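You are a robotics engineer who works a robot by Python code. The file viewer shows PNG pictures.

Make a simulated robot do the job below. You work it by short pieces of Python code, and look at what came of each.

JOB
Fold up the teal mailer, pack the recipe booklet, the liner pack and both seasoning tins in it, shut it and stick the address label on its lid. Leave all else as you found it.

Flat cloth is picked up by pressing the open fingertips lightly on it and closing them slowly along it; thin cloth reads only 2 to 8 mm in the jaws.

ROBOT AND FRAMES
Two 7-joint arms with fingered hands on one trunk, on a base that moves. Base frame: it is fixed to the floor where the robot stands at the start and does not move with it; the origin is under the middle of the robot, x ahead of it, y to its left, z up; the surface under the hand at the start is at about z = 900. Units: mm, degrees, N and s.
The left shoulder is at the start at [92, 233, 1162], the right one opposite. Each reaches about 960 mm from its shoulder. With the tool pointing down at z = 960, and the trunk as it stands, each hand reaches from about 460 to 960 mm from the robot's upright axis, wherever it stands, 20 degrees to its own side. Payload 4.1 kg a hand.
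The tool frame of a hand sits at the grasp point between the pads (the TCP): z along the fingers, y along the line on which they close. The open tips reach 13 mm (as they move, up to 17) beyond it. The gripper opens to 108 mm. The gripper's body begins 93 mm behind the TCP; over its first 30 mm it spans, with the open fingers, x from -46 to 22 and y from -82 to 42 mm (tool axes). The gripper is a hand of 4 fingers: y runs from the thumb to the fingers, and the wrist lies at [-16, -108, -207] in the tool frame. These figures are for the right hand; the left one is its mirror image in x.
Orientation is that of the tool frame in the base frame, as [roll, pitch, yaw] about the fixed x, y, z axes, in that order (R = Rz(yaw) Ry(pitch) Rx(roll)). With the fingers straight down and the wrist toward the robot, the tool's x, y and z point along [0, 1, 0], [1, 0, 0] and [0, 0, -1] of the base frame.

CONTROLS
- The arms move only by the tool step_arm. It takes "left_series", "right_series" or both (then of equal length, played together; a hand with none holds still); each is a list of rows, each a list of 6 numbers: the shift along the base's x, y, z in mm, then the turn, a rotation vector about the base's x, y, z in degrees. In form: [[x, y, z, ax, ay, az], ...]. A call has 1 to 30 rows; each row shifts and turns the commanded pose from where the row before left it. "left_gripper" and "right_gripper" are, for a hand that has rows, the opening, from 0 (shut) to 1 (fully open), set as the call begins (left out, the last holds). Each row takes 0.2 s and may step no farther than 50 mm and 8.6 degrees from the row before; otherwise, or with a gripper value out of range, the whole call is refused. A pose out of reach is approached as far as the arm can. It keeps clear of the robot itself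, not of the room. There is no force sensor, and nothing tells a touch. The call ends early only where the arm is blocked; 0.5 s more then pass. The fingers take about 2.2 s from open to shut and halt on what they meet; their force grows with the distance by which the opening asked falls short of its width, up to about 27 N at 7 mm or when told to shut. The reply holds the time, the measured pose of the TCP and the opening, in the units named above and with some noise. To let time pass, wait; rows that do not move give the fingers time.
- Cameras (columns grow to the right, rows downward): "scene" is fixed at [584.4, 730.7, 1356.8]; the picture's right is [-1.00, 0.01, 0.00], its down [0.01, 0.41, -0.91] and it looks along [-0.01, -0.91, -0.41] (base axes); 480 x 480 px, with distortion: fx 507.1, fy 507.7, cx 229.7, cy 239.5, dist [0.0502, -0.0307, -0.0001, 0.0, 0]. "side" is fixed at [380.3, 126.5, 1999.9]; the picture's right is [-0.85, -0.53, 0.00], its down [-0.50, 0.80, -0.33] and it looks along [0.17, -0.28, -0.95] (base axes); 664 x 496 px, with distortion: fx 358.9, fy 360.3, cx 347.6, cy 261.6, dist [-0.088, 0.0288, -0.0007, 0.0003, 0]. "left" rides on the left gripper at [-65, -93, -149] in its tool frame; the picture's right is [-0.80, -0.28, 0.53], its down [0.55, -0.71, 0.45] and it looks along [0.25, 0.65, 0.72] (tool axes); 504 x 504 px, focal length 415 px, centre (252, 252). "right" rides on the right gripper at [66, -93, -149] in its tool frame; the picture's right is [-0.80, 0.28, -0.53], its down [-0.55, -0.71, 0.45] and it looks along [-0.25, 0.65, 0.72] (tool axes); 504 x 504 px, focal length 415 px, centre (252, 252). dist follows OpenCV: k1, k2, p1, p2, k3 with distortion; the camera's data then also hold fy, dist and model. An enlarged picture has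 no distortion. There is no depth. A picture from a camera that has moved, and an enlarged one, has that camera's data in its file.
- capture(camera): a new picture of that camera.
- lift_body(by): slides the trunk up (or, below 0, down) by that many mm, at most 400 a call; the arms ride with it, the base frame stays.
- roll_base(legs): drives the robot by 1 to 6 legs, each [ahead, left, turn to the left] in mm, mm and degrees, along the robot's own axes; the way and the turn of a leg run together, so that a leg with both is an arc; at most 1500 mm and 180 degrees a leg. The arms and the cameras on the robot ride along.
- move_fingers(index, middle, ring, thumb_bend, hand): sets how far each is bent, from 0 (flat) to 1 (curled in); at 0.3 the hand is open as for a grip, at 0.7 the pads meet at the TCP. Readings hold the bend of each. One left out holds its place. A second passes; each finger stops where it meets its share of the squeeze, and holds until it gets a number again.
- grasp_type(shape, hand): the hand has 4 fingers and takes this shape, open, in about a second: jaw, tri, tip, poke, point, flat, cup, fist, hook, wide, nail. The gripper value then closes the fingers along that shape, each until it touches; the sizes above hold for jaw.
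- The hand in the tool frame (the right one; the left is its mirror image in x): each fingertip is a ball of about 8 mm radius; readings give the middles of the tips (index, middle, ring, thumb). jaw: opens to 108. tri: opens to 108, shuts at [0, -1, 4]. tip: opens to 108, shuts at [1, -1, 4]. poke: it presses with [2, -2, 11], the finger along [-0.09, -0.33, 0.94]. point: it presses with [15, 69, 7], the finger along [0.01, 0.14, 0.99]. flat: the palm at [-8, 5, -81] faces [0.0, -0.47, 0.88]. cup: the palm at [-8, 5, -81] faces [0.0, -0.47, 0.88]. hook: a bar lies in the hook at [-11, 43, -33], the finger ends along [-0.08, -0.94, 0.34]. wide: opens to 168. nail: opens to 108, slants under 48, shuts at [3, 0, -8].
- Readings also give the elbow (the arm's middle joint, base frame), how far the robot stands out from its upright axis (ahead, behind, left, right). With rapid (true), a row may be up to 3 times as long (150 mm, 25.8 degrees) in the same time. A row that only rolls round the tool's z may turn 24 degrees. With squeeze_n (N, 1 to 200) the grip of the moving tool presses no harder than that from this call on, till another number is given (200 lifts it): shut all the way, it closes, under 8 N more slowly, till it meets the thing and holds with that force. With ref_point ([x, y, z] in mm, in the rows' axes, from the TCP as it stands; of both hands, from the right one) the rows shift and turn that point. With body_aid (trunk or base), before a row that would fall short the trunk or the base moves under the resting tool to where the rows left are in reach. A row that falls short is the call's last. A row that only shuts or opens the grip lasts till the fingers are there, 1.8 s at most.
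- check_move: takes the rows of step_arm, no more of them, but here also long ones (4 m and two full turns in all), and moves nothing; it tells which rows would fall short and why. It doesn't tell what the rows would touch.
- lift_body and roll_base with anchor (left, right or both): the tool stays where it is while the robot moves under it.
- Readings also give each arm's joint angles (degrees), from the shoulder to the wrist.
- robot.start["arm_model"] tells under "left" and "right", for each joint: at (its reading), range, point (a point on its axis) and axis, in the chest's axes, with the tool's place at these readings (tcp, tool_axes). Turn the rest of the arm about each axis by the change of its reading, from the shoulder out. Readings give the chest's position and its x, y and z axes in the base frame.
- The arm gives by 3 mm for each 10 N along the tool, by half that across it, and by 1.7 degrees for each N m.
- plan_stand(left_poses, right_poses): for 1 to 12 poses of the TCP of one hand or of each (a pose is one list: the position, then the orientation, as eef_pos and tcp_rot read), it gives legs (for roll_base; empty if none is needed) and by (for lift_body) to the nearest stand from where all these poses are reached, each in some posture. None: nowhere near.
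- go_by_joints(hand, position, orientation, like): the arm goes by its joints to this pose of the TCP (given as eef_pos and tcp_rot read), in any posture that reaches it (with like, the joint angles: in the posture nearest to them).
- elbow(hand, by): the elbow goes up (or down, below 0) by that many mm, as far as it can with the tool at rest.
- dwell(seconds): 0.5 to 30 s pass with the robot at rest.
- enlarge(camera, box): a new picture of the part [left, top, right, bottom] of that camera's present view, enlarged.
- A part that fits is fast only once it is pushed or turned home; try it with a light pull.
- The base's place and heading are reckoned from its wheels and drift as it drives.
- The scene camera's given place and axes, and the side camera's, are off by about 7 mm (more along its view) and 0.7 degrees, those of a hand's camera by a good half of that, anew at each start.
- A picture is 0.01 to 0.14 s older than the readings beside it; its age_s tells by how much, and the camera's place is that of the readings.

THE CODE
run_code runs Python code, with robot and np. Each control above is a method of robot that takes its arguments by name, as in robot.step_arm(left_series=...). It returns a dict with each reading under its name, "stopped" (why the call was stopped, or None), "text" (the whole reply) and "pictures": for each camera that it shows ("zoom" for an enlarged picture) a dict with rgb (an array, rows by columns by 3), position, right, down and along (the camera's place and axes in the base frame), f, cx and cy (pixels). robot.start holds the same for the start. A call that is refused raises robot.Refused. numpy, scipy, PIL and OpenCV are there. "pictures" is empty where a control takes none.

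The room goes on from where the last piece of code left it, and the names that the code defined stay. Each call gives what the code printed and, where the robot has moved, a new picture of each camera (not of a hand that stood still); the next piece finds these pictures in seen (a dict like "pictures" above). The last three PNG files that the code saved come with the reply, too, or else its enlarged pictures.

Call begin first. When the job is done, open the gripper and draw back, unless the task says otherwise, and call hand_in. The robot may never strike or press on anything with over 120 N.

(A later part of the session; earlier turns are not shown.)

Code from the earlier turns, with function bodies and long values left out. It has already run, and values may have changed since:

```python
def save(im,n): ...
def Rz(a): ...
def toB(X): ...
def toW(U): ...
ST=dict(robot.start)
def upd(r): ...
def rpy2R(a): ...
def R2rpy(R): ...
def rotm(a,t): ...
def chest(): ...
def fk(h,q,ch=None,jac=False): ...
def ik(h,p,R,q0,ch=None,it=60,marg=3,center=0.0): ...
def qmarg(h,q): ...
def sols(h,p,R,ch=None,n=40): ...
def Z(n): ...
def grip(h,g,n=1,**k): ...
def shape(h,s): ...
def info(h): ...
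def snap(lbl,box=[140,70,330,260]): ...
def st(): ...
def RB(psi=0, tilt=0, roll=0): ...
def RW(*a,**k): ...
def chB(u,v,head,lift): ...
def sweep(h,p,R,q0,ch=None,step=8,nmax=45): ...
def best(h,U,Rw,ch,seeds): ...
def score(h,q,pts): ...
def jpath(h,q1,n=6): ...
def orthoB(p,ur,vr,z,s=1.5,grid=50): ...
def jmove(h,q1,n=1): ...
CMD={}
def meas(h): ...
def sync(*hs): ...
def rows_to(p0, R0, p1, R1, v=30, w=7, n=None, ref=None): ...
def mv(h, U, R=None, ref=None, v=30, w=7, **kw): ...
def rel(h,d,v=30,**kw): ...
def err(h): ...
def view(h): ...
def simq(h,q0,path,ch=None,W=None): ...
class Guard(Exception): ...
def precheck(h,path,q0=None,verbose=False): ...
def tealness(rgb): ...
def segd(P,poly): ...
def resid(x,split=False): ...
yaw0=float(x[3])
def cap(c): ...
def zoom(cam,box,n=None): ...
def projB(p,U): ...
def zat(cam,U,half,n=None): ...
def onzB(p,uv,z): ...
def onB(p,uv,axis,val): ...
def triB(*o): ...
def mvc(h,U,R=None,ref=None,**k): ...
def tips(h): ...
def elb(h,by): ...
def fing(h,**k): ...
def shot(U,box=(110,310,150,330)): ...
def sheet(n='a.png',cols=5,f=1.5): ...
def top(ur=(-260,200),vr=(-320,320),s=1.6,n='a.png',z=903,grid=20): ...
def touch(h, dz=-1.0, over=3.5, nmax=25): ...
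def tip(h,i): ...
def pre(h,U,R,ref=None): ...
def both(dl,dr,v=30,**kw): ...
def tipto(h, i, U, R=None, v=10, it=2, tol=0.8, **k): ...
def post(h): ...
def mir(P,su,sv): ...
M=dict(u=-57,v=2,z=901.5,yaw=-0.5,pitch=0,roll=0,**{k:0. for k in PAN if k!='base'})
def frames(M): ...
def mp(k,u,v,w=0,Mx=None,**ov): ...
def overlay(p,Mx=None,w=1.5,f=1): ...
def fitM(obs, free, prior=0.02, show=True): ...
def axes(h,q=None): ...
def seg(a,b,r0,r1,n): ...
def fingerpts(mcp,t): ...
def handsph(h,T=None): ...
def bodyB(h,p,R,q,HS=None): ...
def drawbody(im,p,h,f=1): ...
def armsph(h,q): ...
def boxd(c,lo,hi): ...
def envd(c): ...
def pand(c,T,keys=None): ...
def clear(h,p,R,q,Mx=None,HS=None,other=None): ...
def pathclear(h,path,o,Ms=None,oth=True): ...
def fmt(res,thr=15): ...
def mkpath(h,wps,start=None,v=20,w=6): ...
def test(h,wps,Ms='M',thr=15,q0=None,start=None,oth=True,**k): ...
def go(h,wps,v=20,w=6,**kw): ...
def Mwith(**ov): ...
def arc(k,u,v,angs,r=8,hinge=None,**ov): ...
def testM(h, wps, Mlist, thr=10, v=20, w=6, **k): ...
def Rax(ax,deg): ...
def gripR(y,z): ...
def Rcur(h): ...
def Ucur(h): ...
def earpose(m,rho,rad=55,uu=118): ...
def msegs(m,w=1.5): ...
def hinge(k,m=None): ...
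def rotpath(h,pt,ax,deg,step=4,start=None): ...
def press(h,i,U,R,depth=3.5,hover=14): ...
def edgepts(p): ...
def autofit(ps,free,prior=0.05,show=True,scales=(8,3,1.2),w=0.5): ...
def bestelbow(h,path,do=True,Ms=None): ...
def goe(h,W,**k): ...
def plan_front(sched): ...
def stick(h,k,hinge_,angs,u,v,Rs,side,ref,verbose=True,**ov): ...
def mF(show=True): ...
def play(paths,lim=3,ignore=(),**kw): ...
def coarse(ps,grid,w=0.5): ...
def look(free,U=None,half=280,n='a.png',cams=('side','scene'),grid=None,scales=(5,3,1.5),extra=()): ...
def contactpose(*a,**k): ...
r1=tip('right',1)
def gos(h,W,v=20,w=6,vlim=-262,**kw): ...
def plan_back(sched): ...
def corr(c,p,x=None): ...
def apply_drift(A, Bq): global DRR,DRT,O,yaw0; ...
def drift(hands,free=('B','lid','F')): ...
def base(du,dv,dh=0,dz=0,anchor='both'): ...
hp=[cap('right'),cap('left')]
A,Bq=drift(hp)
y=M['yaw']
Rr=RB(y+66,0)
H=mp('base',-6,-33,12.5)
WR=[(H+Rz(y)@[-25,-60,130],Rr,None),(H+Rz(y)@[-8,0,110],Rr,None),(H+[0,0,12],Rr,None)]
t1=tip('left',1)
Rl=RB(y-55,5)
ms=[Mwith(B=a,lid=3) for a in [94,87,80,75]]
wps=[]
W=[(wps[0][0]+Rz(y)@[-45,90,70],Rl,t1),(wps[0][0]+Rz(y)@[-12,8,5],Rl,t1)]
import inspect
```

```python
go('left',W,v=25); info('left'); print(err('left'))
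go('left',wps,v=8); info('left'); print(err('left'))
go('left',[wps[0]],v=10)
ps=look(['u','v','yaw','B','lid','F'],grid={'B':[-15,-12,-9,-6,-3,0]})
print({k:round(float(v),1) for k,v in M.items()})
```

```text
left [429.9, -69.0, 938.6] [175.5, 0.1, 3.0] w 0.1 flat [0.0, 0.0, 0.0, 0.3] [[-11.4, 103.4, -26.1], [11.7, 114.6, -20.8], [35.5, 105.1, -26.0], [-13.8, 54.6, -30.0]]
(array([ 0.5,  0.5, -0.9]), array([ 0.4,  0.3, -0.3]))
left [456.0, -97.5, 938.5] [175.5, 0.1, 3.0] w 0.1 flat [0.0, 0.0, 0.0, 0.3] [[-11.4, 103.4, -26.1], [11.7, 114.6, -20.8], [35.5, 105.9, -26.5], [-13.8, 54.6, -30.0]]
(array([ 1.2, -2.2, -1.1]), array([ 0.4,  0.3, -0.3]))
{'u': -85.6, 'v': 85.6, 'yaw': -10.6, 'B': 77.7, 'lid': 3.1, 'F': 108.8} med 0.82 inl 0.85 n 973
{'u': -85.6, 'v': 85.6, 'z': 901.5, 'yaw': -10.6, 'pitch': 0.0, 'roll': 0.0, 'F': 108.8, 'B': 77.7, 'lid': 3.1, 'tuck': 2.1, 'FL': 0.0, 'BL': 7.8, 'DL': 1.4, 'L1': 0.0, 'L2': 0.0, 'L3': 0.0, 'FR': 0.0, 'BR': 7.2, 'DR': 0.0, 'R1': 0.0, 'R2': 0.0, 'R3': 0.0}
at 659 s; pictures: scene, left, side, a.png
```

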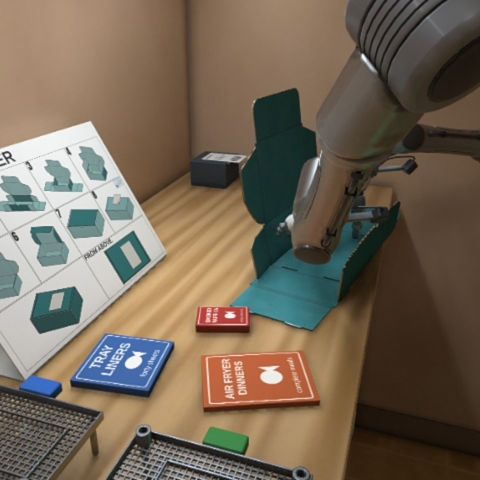

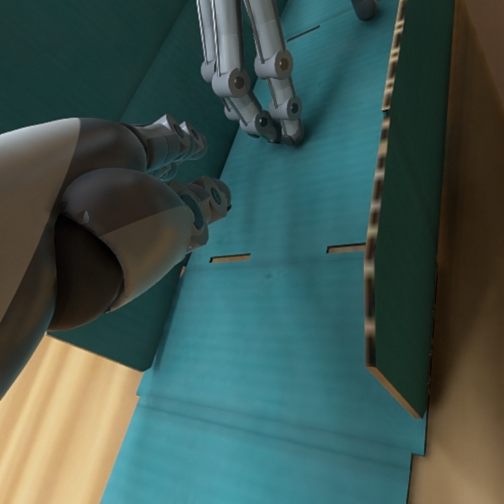

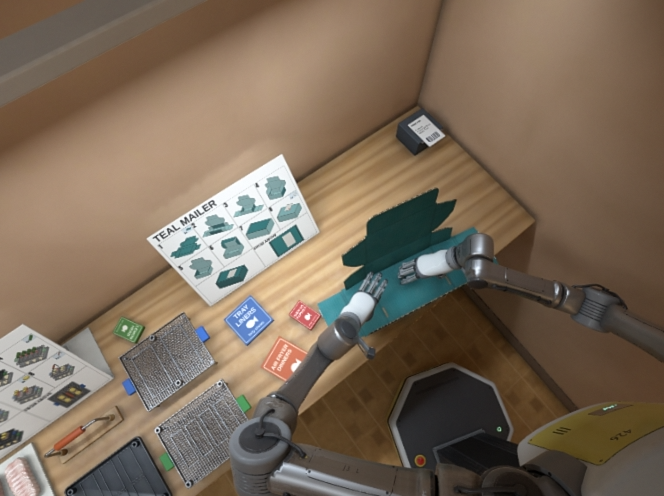

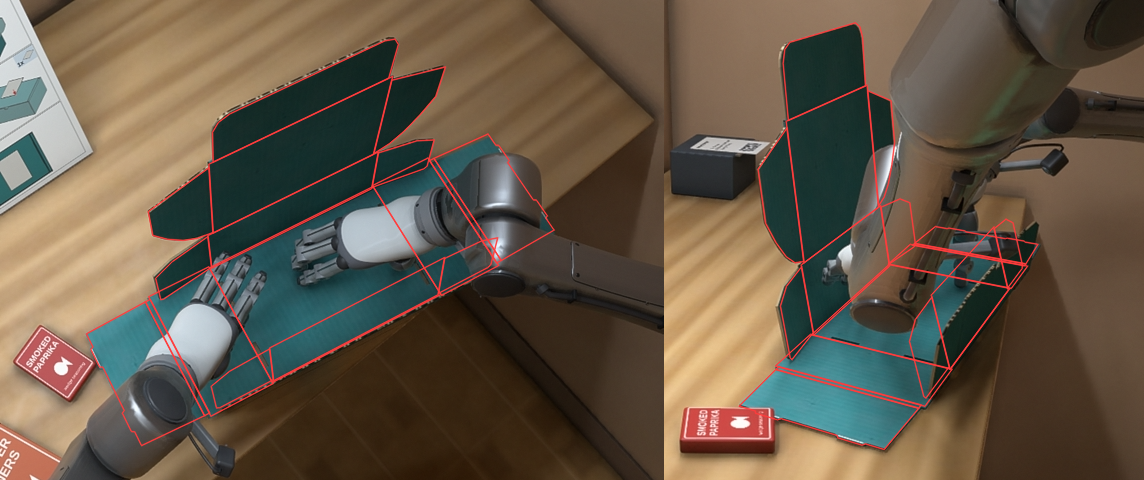

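```python
M['F']=84.5
autofit(ps,['u','v','yaw','B','lid'],scales=(3,1.5))
```

```text
{'u': -85.5, 'v': 85.5, 'yaw': -10.7, 'B': 77.9, 'lid': 3.0} med 0.79 inl 0.84 n 973
at 659 s; pictures: none, as the robot has not moved
```

```python
t1=tip('left',1);print(t1)
def plan_ear(h,k,sched,ref,u,v,keys=None,**ov):
    wps=[];ms=[]
    for a,ps_,ta,ro in sched:
        m=Mwith(**{k:a},**ov);R=RB(ps_+M['yaw'],ta,ro);P,who,w=contactpose(h,m,k,u,v,R,ref,[k],w0=60.,parts=['idx','mid','ring'])
        print(a,np.round(P,1),who,round(w));wps.append((P,R,ref));ms.append(m)
    return wps,ms
sched=[(-8,-105,0,0),(10,-105,0,0),(30,-105,0,0),(50,-105,0,0),(70,-100,0,0),(90,-90,0,0),(110,-80,0,0),(128,-72,0,0)]
wps,ms=plan_ear('left','BL',sched,t1,102,117+60)
ms[0]=Mwith()
P0=wps[0][0];R0=wps[0][1]
info('left');print(Ucur('left'))
A=[(np.array([-55,270,990.]),RB(-70+M['yaw']),t1),(np.array([-10,310,975.]),RB(-90+M['yaw']),t1),(P0+Rz(M['yaw'])@[5,45,15],R0,t1)]
path,o=testM('left',A+wps,[Mwith()]*3+ms,thr=15)
```

```text
[ 11.7 114.6 -20.8]
-8 [ 68.3 231.6 914.1] idx-BL -32
10 [ 45.5 244.5 919.5] idx-BL -25
30 [ 13.5 246.  926.3] idx-BL -14
50 [-10.4 236.7 931. ] mid-BL -9
70 [-26.1 222.9 933.7] mid-BL -9
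90 [-36.2 204.5 935.1] mid-BL -9
110 [-39.6 183.7 935. ] mid-BL -9
128 [-36.5 165.  933.6] mid-BL -9
left [435.4, -84.1, 934.4] [175.3, 0.0, 3.2] w 0.1 flat [0.0, 0.0, 0.0, 0.3] [[-11.4, 103.4, -26.1], [11.7, 114.6, -20.8], [35.5, 105.9, -26.5], [-13.8, 54.6, -30.0]]
[-75.8 263.3 934.5]
left marg 2 err 24.1 vmin 354 elbclr 244 q [ 45.3  67.2 -91.4  86.6 -43.2  18.8  97.8] elb [-210.   601.3 1327.1]
   n 36 mid-BL:-0@29 idx-BL:0@23 ring-BL:1@35 mid-table:7@21 idx-table:12@21 ring-table:12@21 mid-L1:12@24 thumb-paprika:13@18 idx-L1:14@22
at 659 s; pictures: none, as the robot has not moved
```

```python
from contextlib import contextmanager
import copy
@contextmanager
def whatif(du=0,dv=0,dh=0,dz=0):
    keep={k:copy.deepcopy(ST[k]) for k in ['chest position','chest axes','left_joint angles','right_joint angles']}
    try:
        cp,cR=chest();rx=np.r_[ST['robot x, y, heading'][:2],0.]
        n=max(1,int(max(abs(du),abs(dv),abs(dz),abs(dh)*8)/15))
        for i in range(1,n+1):
            f=i/n;Rr=Rz(dh*f);cp2=rx+Rr@(cp-rx)+Rz(yaw0)@np.array([du,dv,dz])*f;cR2=Rr@cR
            for h in('left','right'):
                q,e,_=ik(h,*CMD[h],ST[h+'_joint angles'],(cp2,cR2),marg=0.5);ST[h+'_joint angles']=list(q)
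        ax=np.array(ST['chest axes'],float)
        ST['chest position']=list(cp2);ST['chest axes']=(cR2.T if np.allclose(ax.T,cR,atol=0.02) and not np.allclose(ax,cR,atol=0.002) else cR2).tolist()
        assert np.allclose(chest()[1],cR2,atol=0.02)
        for h in('left','right'):
            p,R,pts=fk(h,ST[h+'_joint angles']);print('  whatif',h,'err %.0f'%np.linalg.norm(p-CMD[h][0]),np.round(ST[h+'_joint angles']),'elb',np.round(toB(pts[3])))
        yield
    finally:
        ST.update(keep)
for dz in(-40,-70):
    with whatif(dz=dz):
        path,o=testM('left',A+wps,[Mwith()]*3+ms,thr=15)
```

```text
  whatif left err 0 [  54.   75. -103.  104.  -39.   -2.  110.] elb [-212.  621. 1346.]
  whatif right err 0 [ 33.  13. -48.  93.  43. -67. -16.] elb [-454. -195. 1078.]
left marg 1 err 14.8 vmin 354 elbclr 204 q [ 37.8  69.2 -72.8  89.1 -64.5  29.2 115.6] elb [-231.7  622.4 1279.8]
   n 36 mid-BL:-0@29 idx-BL:0@23 ring-BL:1@35 mid-table:7@21 idx-table:12@21 ring-table:12@21 mid-L1:12@24 thumb-paprika:13@18 idx-L1:14@22
  whatif left err 0 [  60.   77. -108.  107.  -38.   -3.  112.] elb [-209.  622. 1346.]
  whatif right err 0 [ 34.  13. -47.  97.  44. -70. -13.] elb [-448. -201. 1054.]
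left marg 1 err 4.5 vmin 354 elbclr 214 q [  70.1   72.9 -121.5  104.4    4.1    6.8   61.6] elb [-181.4  588.3 1363.1]
   n 36 mid-BL:-0@29 idx-BL:0@23 ring-BL:1@35 mid-table:7@21 idx-table:12@21 ring-table:12@21 mid-L1:12@24 thumb-paprika:13@18 idx-L1:14@22
at 659 s; pictures: none, as the robot has not moved
```

```python
sched=[(-6,-100,0,0),(10,-100,0,0),(30,-100,0,0),(50,-100,0,0),(70,-100,0,0),(90,-90,0,0),(110,-80,0,0),(128,-72,0,0)]
wps,ms=plan_ear('left','BL',sched,t1,102,117+60);ms[0]=Mwith()
P0=wps[0][0];R0=wps[0][1]
A=[(np.array([-55,270,990.]),RB(-70+M['yaw']),t1),(np.array([0,305,975.]),RB(-90+M['yaw']),t1),(P0+Rz(M['yaw'])@[0,40,20],R0,t1)]
for du,dz in((0,-70),(40,-30),(50,-50)):
    with whatif(du=du,dz=dz):
        path,o=testM('left',A+wps,[Mwith()]*3+ms,thr=15)
        print(min(q[3] for q,e,b in o))
print(ST['stands out'])
```

```text
-6 [ 67.8 232.9 914.3] idx-BL -33
10 [ 47.6 244.5 919. ] idx-BL -27
30 [ 16.5 247.  925.7] idx-BL -17
50 [-10.4 236.7 931. ] mid-BL -9
70 [-26.1 222.9 933.7] mid-BL -9
90 [-36.2 204.5 935.1] mid-BL -9
110 [-39.6 183.7 935. ] mid-BL -9
128 [-36.5 165.  933.6] mid-BL -9
  whatif left err 0 [  60.   77. -108.  107.  -38.   -3.  112.] elb [-209.  622. 1346.]
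  whatif right err 0 [ 34.  13. -47.  97.  44. -70. -13.] elb [-448. -201. 1054.]
left marg 25 err 0.2 vmin 354 elbclr 235 q [ 55.7  74.  -98.5  95.4 -43.1  18.5 103.6] elb [-203.2  611.9 1320.6]
   n 36 mid-BL:-0@29 idx-BL:0@23 ring-BL:1@35 mid-table:7@21 idx-table:12@21 mid-L1:12@24 ring-table:12@21 idx-L1:14@22
26.977912965102423
  whatif left err 0 [  53.   75. -106.  109.  -40.   -9.  110.] elb [-176.  625. 1354.]
  whatif right err 0 [ 28.  15. -49. 100.  40. -68. -14.] elb [-449. -204. 1071.]
left marg 35 err 0.2 vmin 354 elbclr 258 q [ 48.1  72.4 -94.7  96.9 -51.4  14.5 107.7] elb [-175.6  618.9 1329.1]
   n 36 mid-BL:-0@29 idx-BL:0@23 ring-BL:1@35 mid-table:7@21 idx-table:12@21 mid-L1:12@24 ring-table:12@21 idx-L1:14@22
39.34127377711095
  whatif left err 0 [  57.   77. -111.  113.  -39.  -11.  110.] elb [-165.  627. 1356.]
  whatif right err 0 [ 27.  16. -49. 104.  40. -71. -12.] elb [-442. -210. 1052.]
left marg 31 err 0.2 vmin 354 elbclr 261 q [ 52.4  74.8 -99.3 101.2 -51.3  12.5 109.6] elb [-163.3  621.8 1332.3]
   n 36 mid-BL:-0@29 idx-BL:0@23 ring-BL:1@35 mid-table:7@21 idx-table:12@21 mid-L1:12@24 ring-table:12@21 idx-L1:14@22
47.625191937782716
[622.0, 289.0, 649.0, 351.0]
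at 659 s; pictures: none, as the robot has not moved
```

```python
go('left',A[:1],v=20)
print(Ucur('right'),tips('right'),ST['right_eef_pos'])
cR=CMD['right']
base(0,0,0,-70)
print(Ucur('right'),tips('right'),ST['right_eef_pos'])
CMD['right']=cR;print(err('right'))
path,o=testM('left',A[1:]+wps,[Mwith()]*2+ms,thr=15)
```

```text
[-100.9   54.   907. ] [[ -70.1  108.3  912.4]
 [ -55.    98.6  911.6]
 [ -41.5   88.9  916.5]
 [-126.     1.9  910.3]] [339.7, -270.1, 914.4]
robot [-651.7  165.8    0. ] -18.808073022191238 1352.2
[-98.7  53.7 914.2] [[ -70.5  108.1  912. ]
 [ -55.4   98.5  911.2]
 [ -41.8   88.8  916.1]
 [-126.1    1.6  910.3]] [339.4, -270.2, 914.2]
(array([ 2.2, -0.2,  7.2]), array([ 0.9, -1.1,  0.1]))
left marg 25 err 0.2 vmin 354 elbclr 226 q [ 50.4  73.8 -89.6  94.3 -52.8  22.4 111.3] elb [-210.7  620.2 1303.8]
   n 29 mid-BL:-0@22 idx-BL:0@16 ring-BL:1@28 mid-table:7@14 idx-table:12@14 mid-L1:12@17 ring-table:12@14 idx-L1:14@15
at 665 s; pictures: scene, left, side
```

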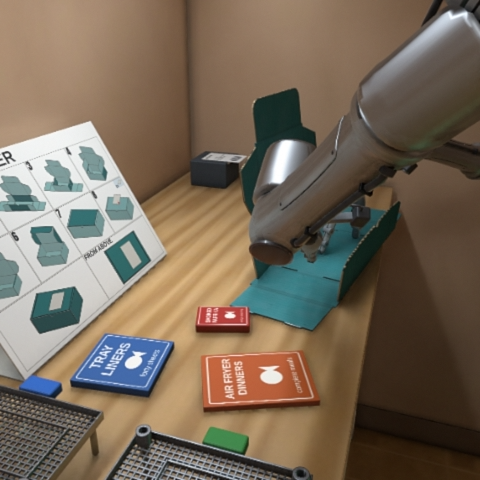

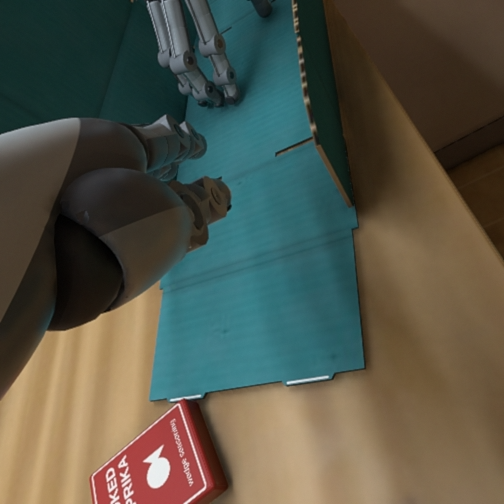

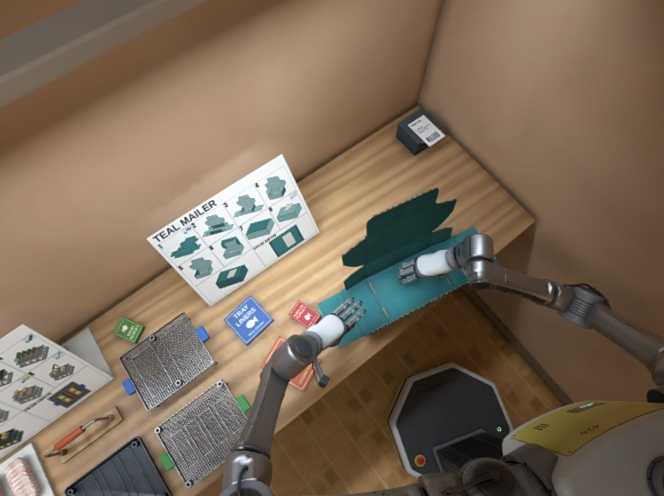

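```python
go('left',A[1:]+wps[:1],v=22);print(err('left'))
go('left',wps[1:5],v=10);print(err('left'));info('left')
M['BL']=70
ps=look(['u','v','yaw','B','BL'],grid={'BL':[-20,-10,0,10],'B':[-5,0,5,10,15]},extra=('left',))
```

```text
(array([ 2.1, -0.1, -0.4]), array([ 0.2, -0.1, -0.1]))
(array([ 1.9, -2. ,  0.3]), array([ 0.2, -0.1, -0.1]))
left [535.5, -46.7, 913.2] [-179.8, 0.0, -41.6] w 103.8 flat [0.0, 0.0, 0.0, 0.3] [[-13.3, 104.1, -26.7], [11.0, 115.4, -21.3], [35.5, 105.9, -26.5], [-13.8, 54.6, -30.0]]
{'u': -86.2, 'v': 85.2, 'yaw': -10.6, 'B': 83.0, 'BL': 48.9} med 0.83 inl 0.77 n 1130
at 675 s; pictures: scene, left, side, a.png
```

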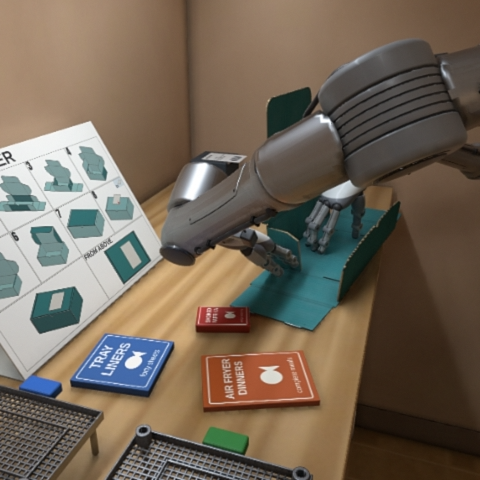

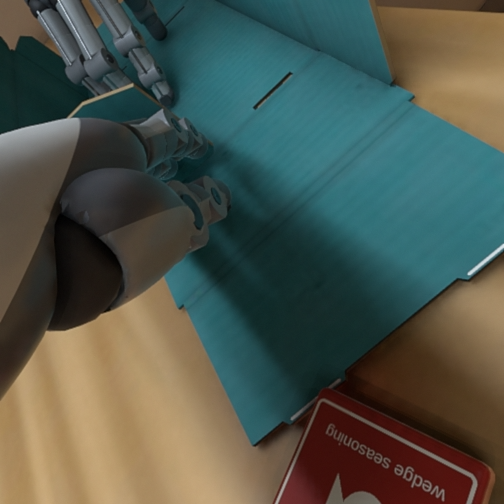

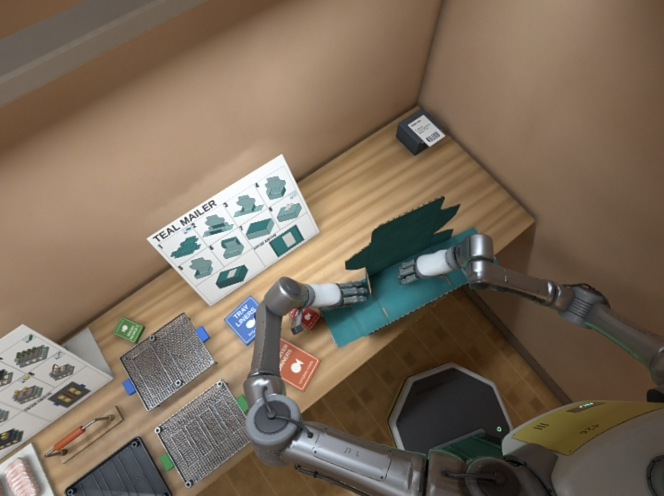

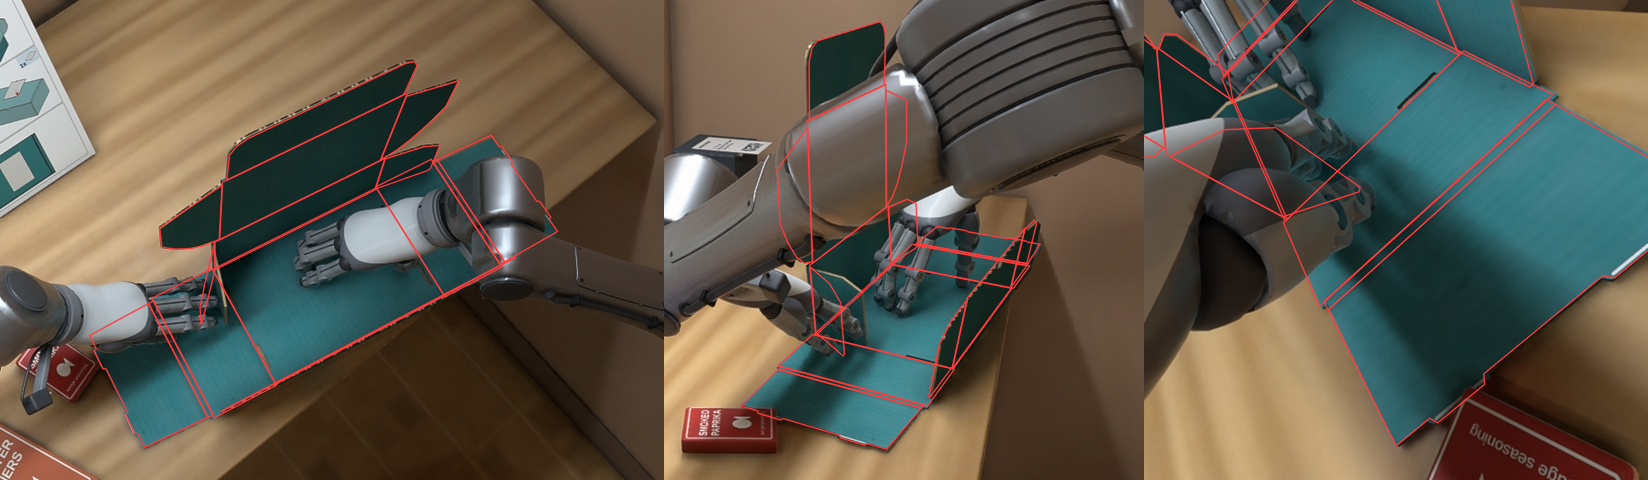

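```python
M['BL']=70
sched=[(72,-100,0,0),(90,-90,0,0),(110,-80,0,0),(129,-72,0,0)]
wps,ms=plan_ear('left','BL',sched,t1,102,117+60)
go('left',wps[1:],v=8);print(err('left'));info('left')
M['BL']=129
p1=zat('side',mp('base',40,110,40),130);p2=zat('scene',mp('base',40,110,40),130)
save(np.hstack([overlay(p)[:480] for p in (p1,p2)]),'b.png')
go('left',[wps[2],wps[1]],v=10);rel('left',Rz(M['yaw'])@[0,30,0],v=15)
M['BL']=90
ps=look(['u','v','yaw','B','BL'],grid={'BL':[-10,-5,0,5,10],'B':[-5,0,5]},extra=('left',))
```

```text
72 [-30.5 222.3 929.4] mid-BL -10
90 [-39.7 205.5 930.1] mid-BL -10
110 [-43.3 184.5 930.1] mid-BL -10
129 [-39.9 164.6 929.2] mid-BL -9
(array([ 0. , -2.4,  3.9]), array([-0.2,  0.1, -0.2]))
left [448.1, -75.5, 912.3] [179.8, 0.1, -13.6] w 103.8 flat [0.0, 0.0, 0.01, 0.3] [[-13.3, 104.1, -26.7], [12.5, 114.4, -20.5], [36.2, 104.2, -24.7], [-13.8, 54.6, -30.0]]
{'u': -86.3, 'v': 86.8, 'yaw': -10.6, 'B': 79.4, 'BL': 88.1} med 0.89 inl 0.73 n 1260
at 685 s; pictures: scene, left, side, b.png, a.png
```

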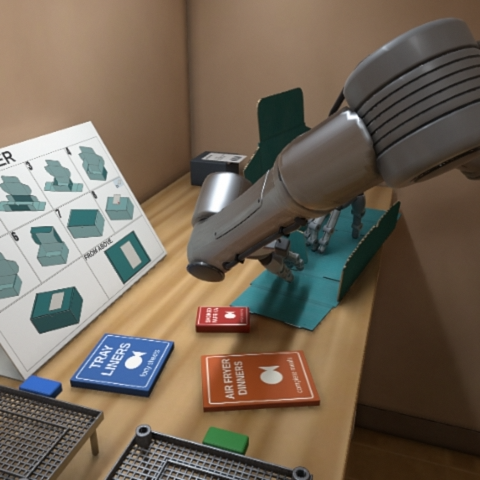

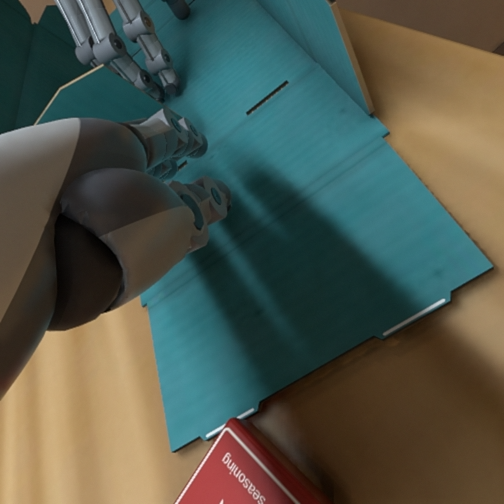

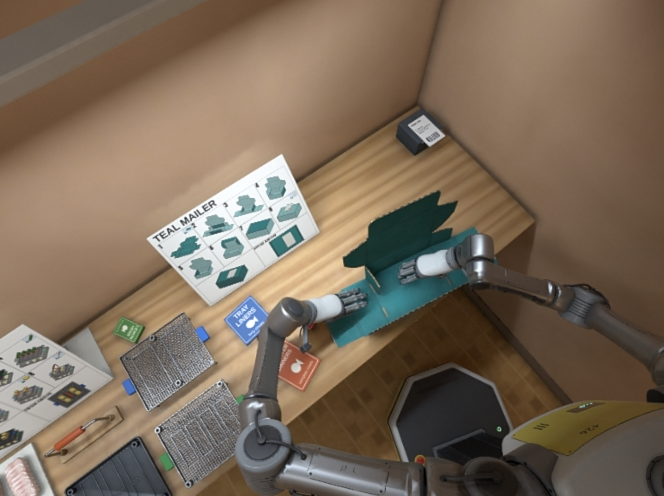

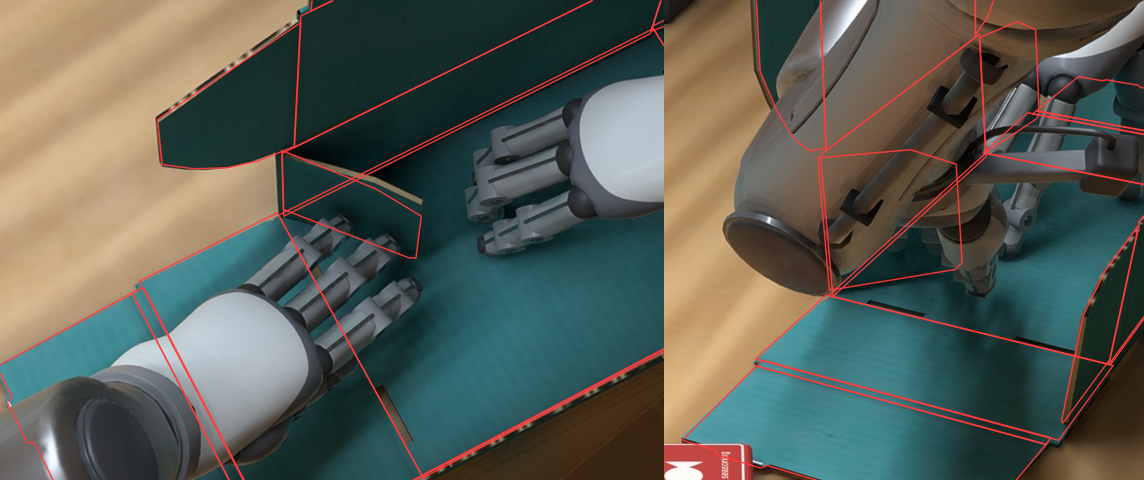

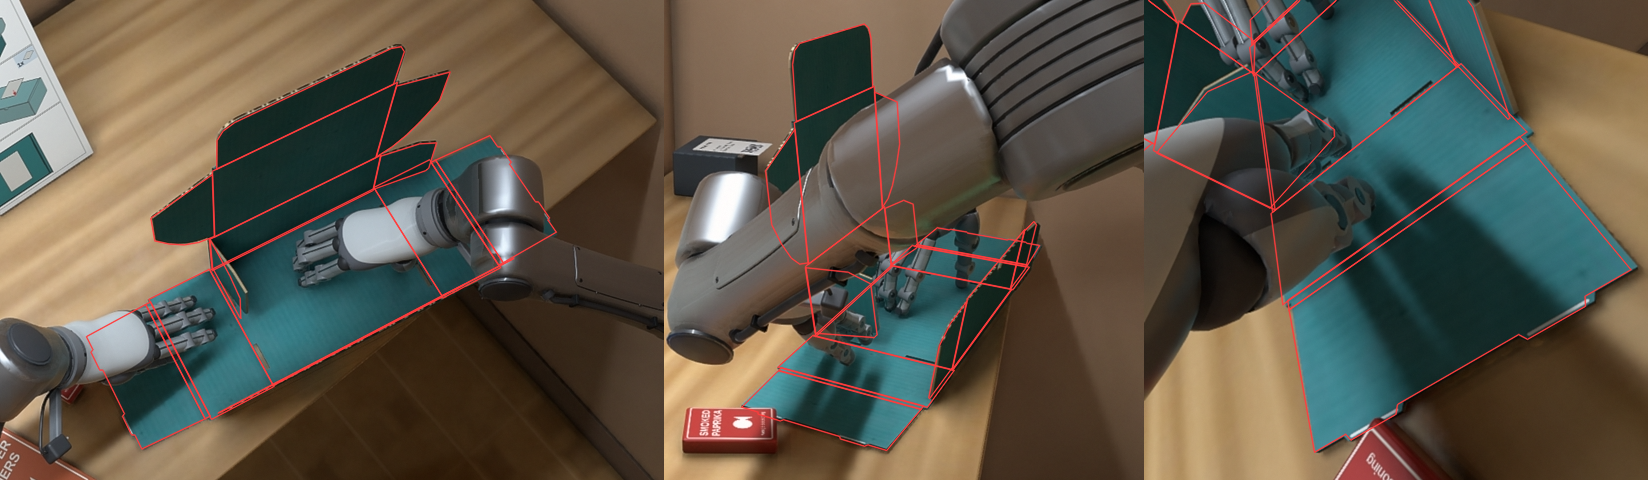

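```python
M['BL']=93
t1=tip('left',1)
sched=[(-10,-40,0,0),(10,-40,0,0),(30,-50,0,0),(50,-65,0,0),(70,-80,0,0),(90,-90,0,0),(110,-100,0,0),(128,-108,0,0)]
wps,ms=plan_ear('left','FL',sched,t1,-102,117+60);ms[0]=Mwith()
P0=wps[0][0];R0=wps[0][1]
A=[(mp('base',-30,240,60),RB(-80+M['yaw']),t1),(mp('base',-110,245,60),RB(-55+M['yaw']),t1),(P0+Rz(M['yaw'])@[-18,15,15],R0,t1)]
path,o=testM('left',A+wps,[Mwith()]*3+ms,thr=20)
for i,(q,e,b) in enumerate(o):
    if i%3==0: print(i,np.round(q),round(e,1),np.round(b[3]))
```

```text
-10 [-159.5  277.1  920.5] ring-FL -14
10 [-133.2  276.3  923.1] mid-FL -9
30 [-113.8  268.4  925. ] mid-FL -9
50 [-98.2 254.3 926.8] mid-FL -9
70 [-88.4 235.7 928. ] mid-FL -9
90 [-85.5 214.8 928.7] mid-FL -9
110 [-89.9 194.2 928.6] mid-FL -9
128 [-99.7 178.  928. ] mid-FL -9
left marg 1 err 0.2 vmin 342 elbclr 268 q [  86.5   58.7 -146.4   91.    13.4   35.5   34. ] elb [-129.8  493.4 1398.7]
   n 36 ring-BL:-3@33 mid-FL:0@35 idx-FL:1@35 ring-FL:4@21 mid-L1:13@21 mid-table:13@19 ring-L1:14@20 ring-L2:14@21 ring-table:14@19 ring-L3:15@21 mid-base:17@35 ring-base:19@35 idx-table:19@19
0 [ 43.  76. -80.  82. -41.  45.  80.] 0.0 [-232.  640. 1294.]
3 [ 37.  84. -78.  89. -38.  41.  79.] 0.0 [-269.  676. 1323.]
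6 [ 30.  92. -76.  98. -33.  33.  77.] 0.0 [-307.  702. 1355.]
9 [ 18.  98. -73. 112. -25.  17.  75.] 0.1 [-342.  718. 1383.]
12 [-15. 100. -46. 125.  -8.   1.  62.] 0.0 [-386.  735. 1389.]
15 [-16.  92. -48. 133. -10. -17.  64.] 0.0 [-400.  741. 1342.]
18 [-11.  84. -53. 136.  -9. -31.  63.] 0.0 [-404.  736. 1282.]
21 [ -3.  82. -57. 133.  -2. -31.  60.] 0.0 [-380.  726. 1272.]
24 [ 18.  88. -73. 127.  17. -16.  40.] 0.1 [-325.  709. 1315.]
27 [  58.   86. -113.  121.   44.   -3.   12.] 0.0 [-247.  660. 1370.]
30 [  83.   73. -144.  108.   32.   18.   24.] 0.1 [-174.  577. 1409.]
33 [  85.   64. -145.   95.   16.   30.   35.] 0.0 [-143.  525. 1401.]
at 685 s; pictures: none, as the robot has not moved
```

```python
sched=[(-10,-58,0,0),(10,-58,0,0),(30,-62,0,0),(50,-70,0,0),(70,-80,0,0),(90,-88,0,0),(110,-95,0,0),(127,-100,0,0)]
wps,ms=plan_ear('left','FL',sched,t1,-102,117+58);ms[0]=Mwith()
P0=wps[0][0];R0=wps[0][1]
A=[(mp('base',-30,240,50),RB(-80+M['yaw']),t1),(mp('base',-125,240,50),RB(-62+M['yaw']),t1),(P0+Rz(M['yaw'])@[-18,15,12],R0,t1)]
path,o=testM('left',A+wps,[Mwith()]*3+ms,thr=20)
for i,(q,e,b) in enumerate(o):
    if i%3==0: print(i,np.round(q),round(e,1),np.round(b[3]))
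go('left',A+wps[:1],v=20);st();print(err('left'))
path,o=testM('left',wps[1:],ms[1:],thr=20)
```

```text
-10 [-170.5  275.2  919.5] ring-FL -25
10 [-139.8  276.7  922.4] ring-FL -15
30 [-115.1  266.9  924.9] mid-FL -9
50 [-99.9 253.3 926.6] mid-FL -9
70 [-90.4 235.4 927.8] mid-FL -9
90 [-87.5 215.2 928.5] mid-FL -9
110 [-91.7 195.2 928.4] mid-FL -9
127 [-98.8 181.7 928. ] idx-FL -11
left marg 12 err 0.1 vmin 358 elbclr 293 q [  79.2   66.6 -134.6   94.5    0.7   29.2   47.1] elb [-152.9  546.5 1380.8]
   n 32 mid-FL:0@22 idx-FL:0@31 ring-FL:0@20 ring-BL:0@30 mid-table:12@18 mid-L1:13@20 ring-L1:13@20 ring-table:13@18 ring-L2:14@20 ring-L3:16@20 mid-base:17@31 ring-base:19@31 idx-table:20@19
0 [ 43.  76. -80.  81. -41.  45.  80.] 0.0 [-232.  639. 1293.]
3 [ 37.  83. -78.  88. -38.  41.  79.] 0.0 [-268.  675. 1319.]
6 [ 29.  91. -76.  97. -33.  34.  76.] 0.0 [-305.  701. 1347.]
9 [ 19.  97. -73. 109. -26.  20.  73.] 0.0 [-338.  717. 1373.]
12 [ -5. 100. -57. 122. -11.   6.  59.] 0.1 [-374.  731. 1388.]
15 [  2.  95. -66. 127. -13.  -5.  62.] 0.0 [-366.  730. 1358.]
18 [ 13.  90. -76. 127.  -9. -11.  59.] 0.0 [-343.  719. 1328.]
21 [ 29.  90. -88. 123.   1.  -7.  53.] 0.1 [-310.  703. 1340.]
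24 [  56.   86. -114.  115.    8.    4.   47.] 0.0 [-252.  664. 1366.]
27 [  73.   77. -130.  104.    5.   18.   47.] 0.0 [-197.  610. 1381.]
30 [  78.   70. -134.   97.    2.   26.   47.] 0.0 [-164.  566. 1382.]
left B [-222.9  376.5  899.6] [-179.7, -0.3, 0.6] q [13.0, 91.0, -76.8, 127.8, -10.1, -11.4, 59.8] elbB [-344.7  716.9 1333.9]
right B [-98.6  54.  914.5] [178.4, 0.5, 124.2] q [33.7, 13.8, -46.6, 98.9, 43.7, -70.1, -13.1] elbB [-452.  -206.  1049.8]
t 691.6 stopped None robot [-137.8, 30.9, -39.6] chest [-135.3, 30.3, 1350.5] out [616.0, 289.0, 697.0, 354.0]
(array([ 1. , -0.7,  0.6]), array([ 0.4, -0.2,  0. ]))
left marg 14 err 0.1 vmin 358 elbclr 332 q [  78.5   67.  -133.3   93.9   -1.2   29.7   48.6] elb [-155.3  548.8 1377.9]
   n 13 idx-FL:0@12 mid-FL:0@3 ring-FL:0@1 ring-BL:0@11 mid-L1:13@1 ring-L1:13@1 mid-table:13@0 ring-L2:14@1 ring-table:15@0 ring-L3:16@1 mid-base:17@12 ring-base:19@12 idx-table:20@0
at 692 s; pictures: scene, left, side
```

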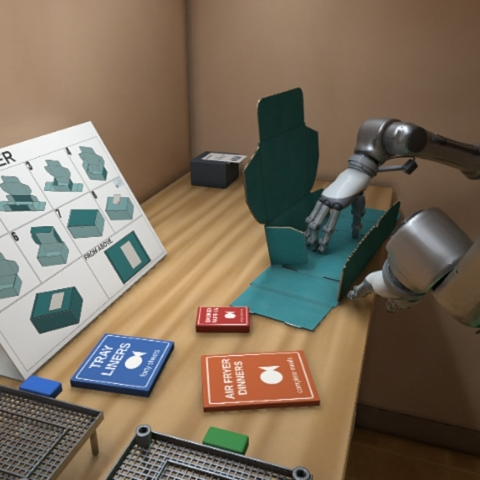

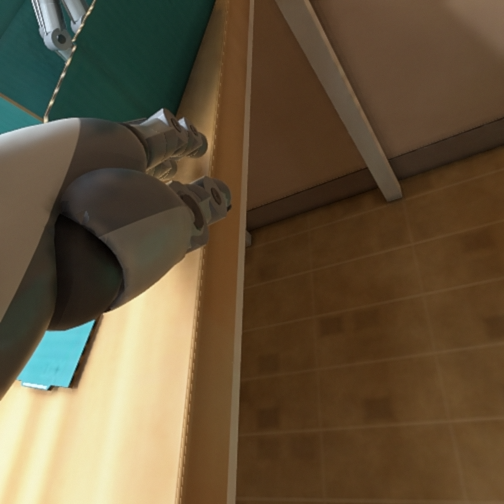

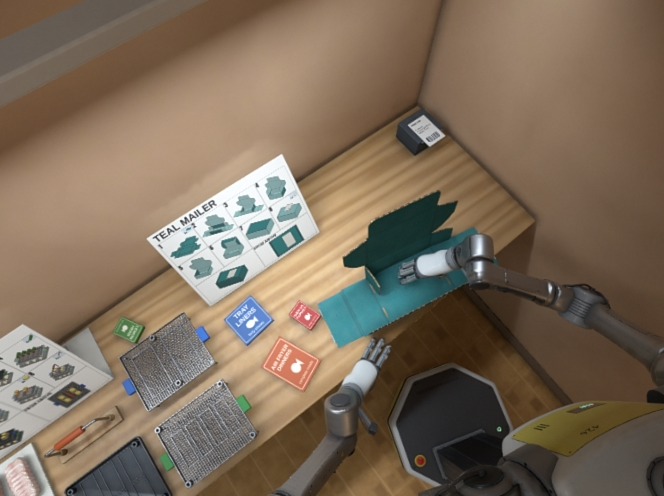

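```python
go('left',wps[1:5],v=8);print(err('left'));info('left')
M['FL']=70
p1=zat('side',mp('base',-20,120,40),150);p2=zat('scene',mp('base',-20,120,40),150)
save(np.hstack([overlay(p)[:480] for p in (p1,p2)]),'b.png')
```

```text
(array([ 0.5, -2.6,  0.3]), array([-0.2,  0.1, -0.4]))
left [441.3, 5.1, 907.6] [179.8, 0.1, -21.8] w 103.8 flat [0.0, 0.0, 0.0, 0.3] [[-13.3, 104.1, -26.7], [13.2, 114.6, -20.5], [34.5, 104.9, -26.7], [-13.8, 54.6, -30.0]]
at 699 s; pictures: scene, left, side, b.png
```

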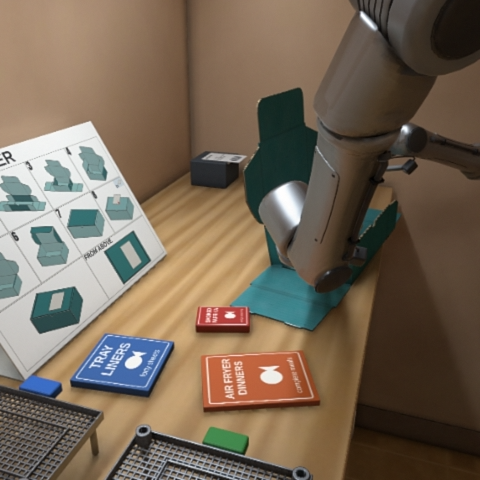

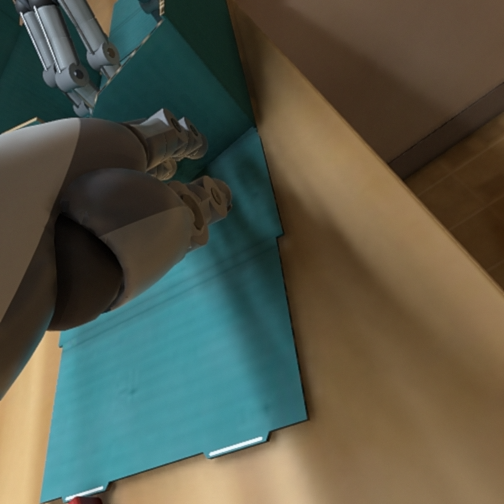

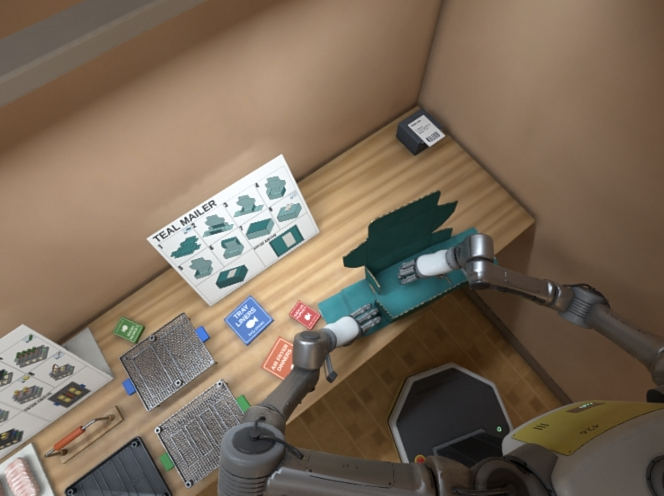

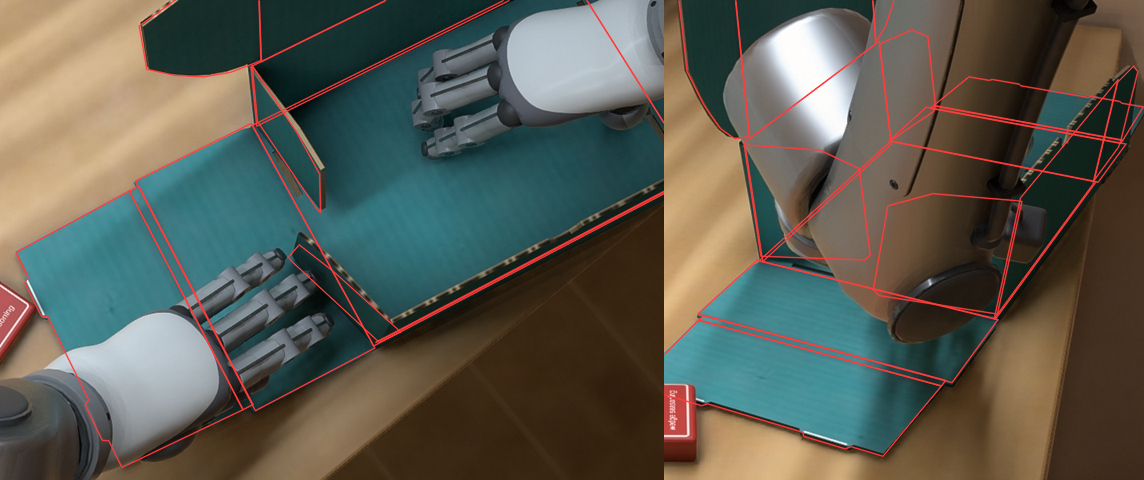

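```python
go('left',wps[5:7],v=7);print(err('left'),tips('left'))
e=err('left')[0]
if np.linalg.norm(e)<6:
    go('left',wps[7:],v=7);print(err('left'));info('left')
M['FL']=127
p1=zat('side',mp('base',-20,110,40),130);p2=cap('left')
save(np.hstack([overlay(p)[:480] for p in (p1,p2)]),'b.png')
go('left',[wps[6],wps[5]],v=10);rel('left',Rz(M['yaw'])@[0,30,0],v=15);rel('left',Rz(M['yaw'])@[0,60,30],v=20)
M['FL']=90
ps=look(['u','v','yaw','B','BL','FL'],grid={'FL':[-10,-5,0,5,10]},extra=('left',),U=mp('base',0,80,50),half=200)
```

```text
(array([-0.5, -2. , -0.3]), array([-0.2,  0.1, -0.2])) [[-114.5  210.4  934.7]
 [ -93.5  192.6  929. ]
 [ -68.7  196.6  934.7]
 [-101.5  258.1  937.8]]
(array([-0.9, -1.4,  0.7]), array([-0.1,  0. , -0.1]))
left [449.7, -57.5, 908.2] [179.9, 0.0, -41.5] w 103.8 flat [0.02, 0.0, 0.0, 0.3] [[-12.1, 102.2, -23.6], [10.9, 115.0, -22.0], [34.5, 104.9, -26.7], [-13.8, 54.6, -30.0]]
{'u': -86.5, 'v': 86.7, 'yaw': -10.8, 'B': 79.7, 'BL': 93.0, 'FL': 100.8} med 1.19 inl 0.67 n 1354
at 710 s; pictures: scene, left, side, b.png, a.png
```

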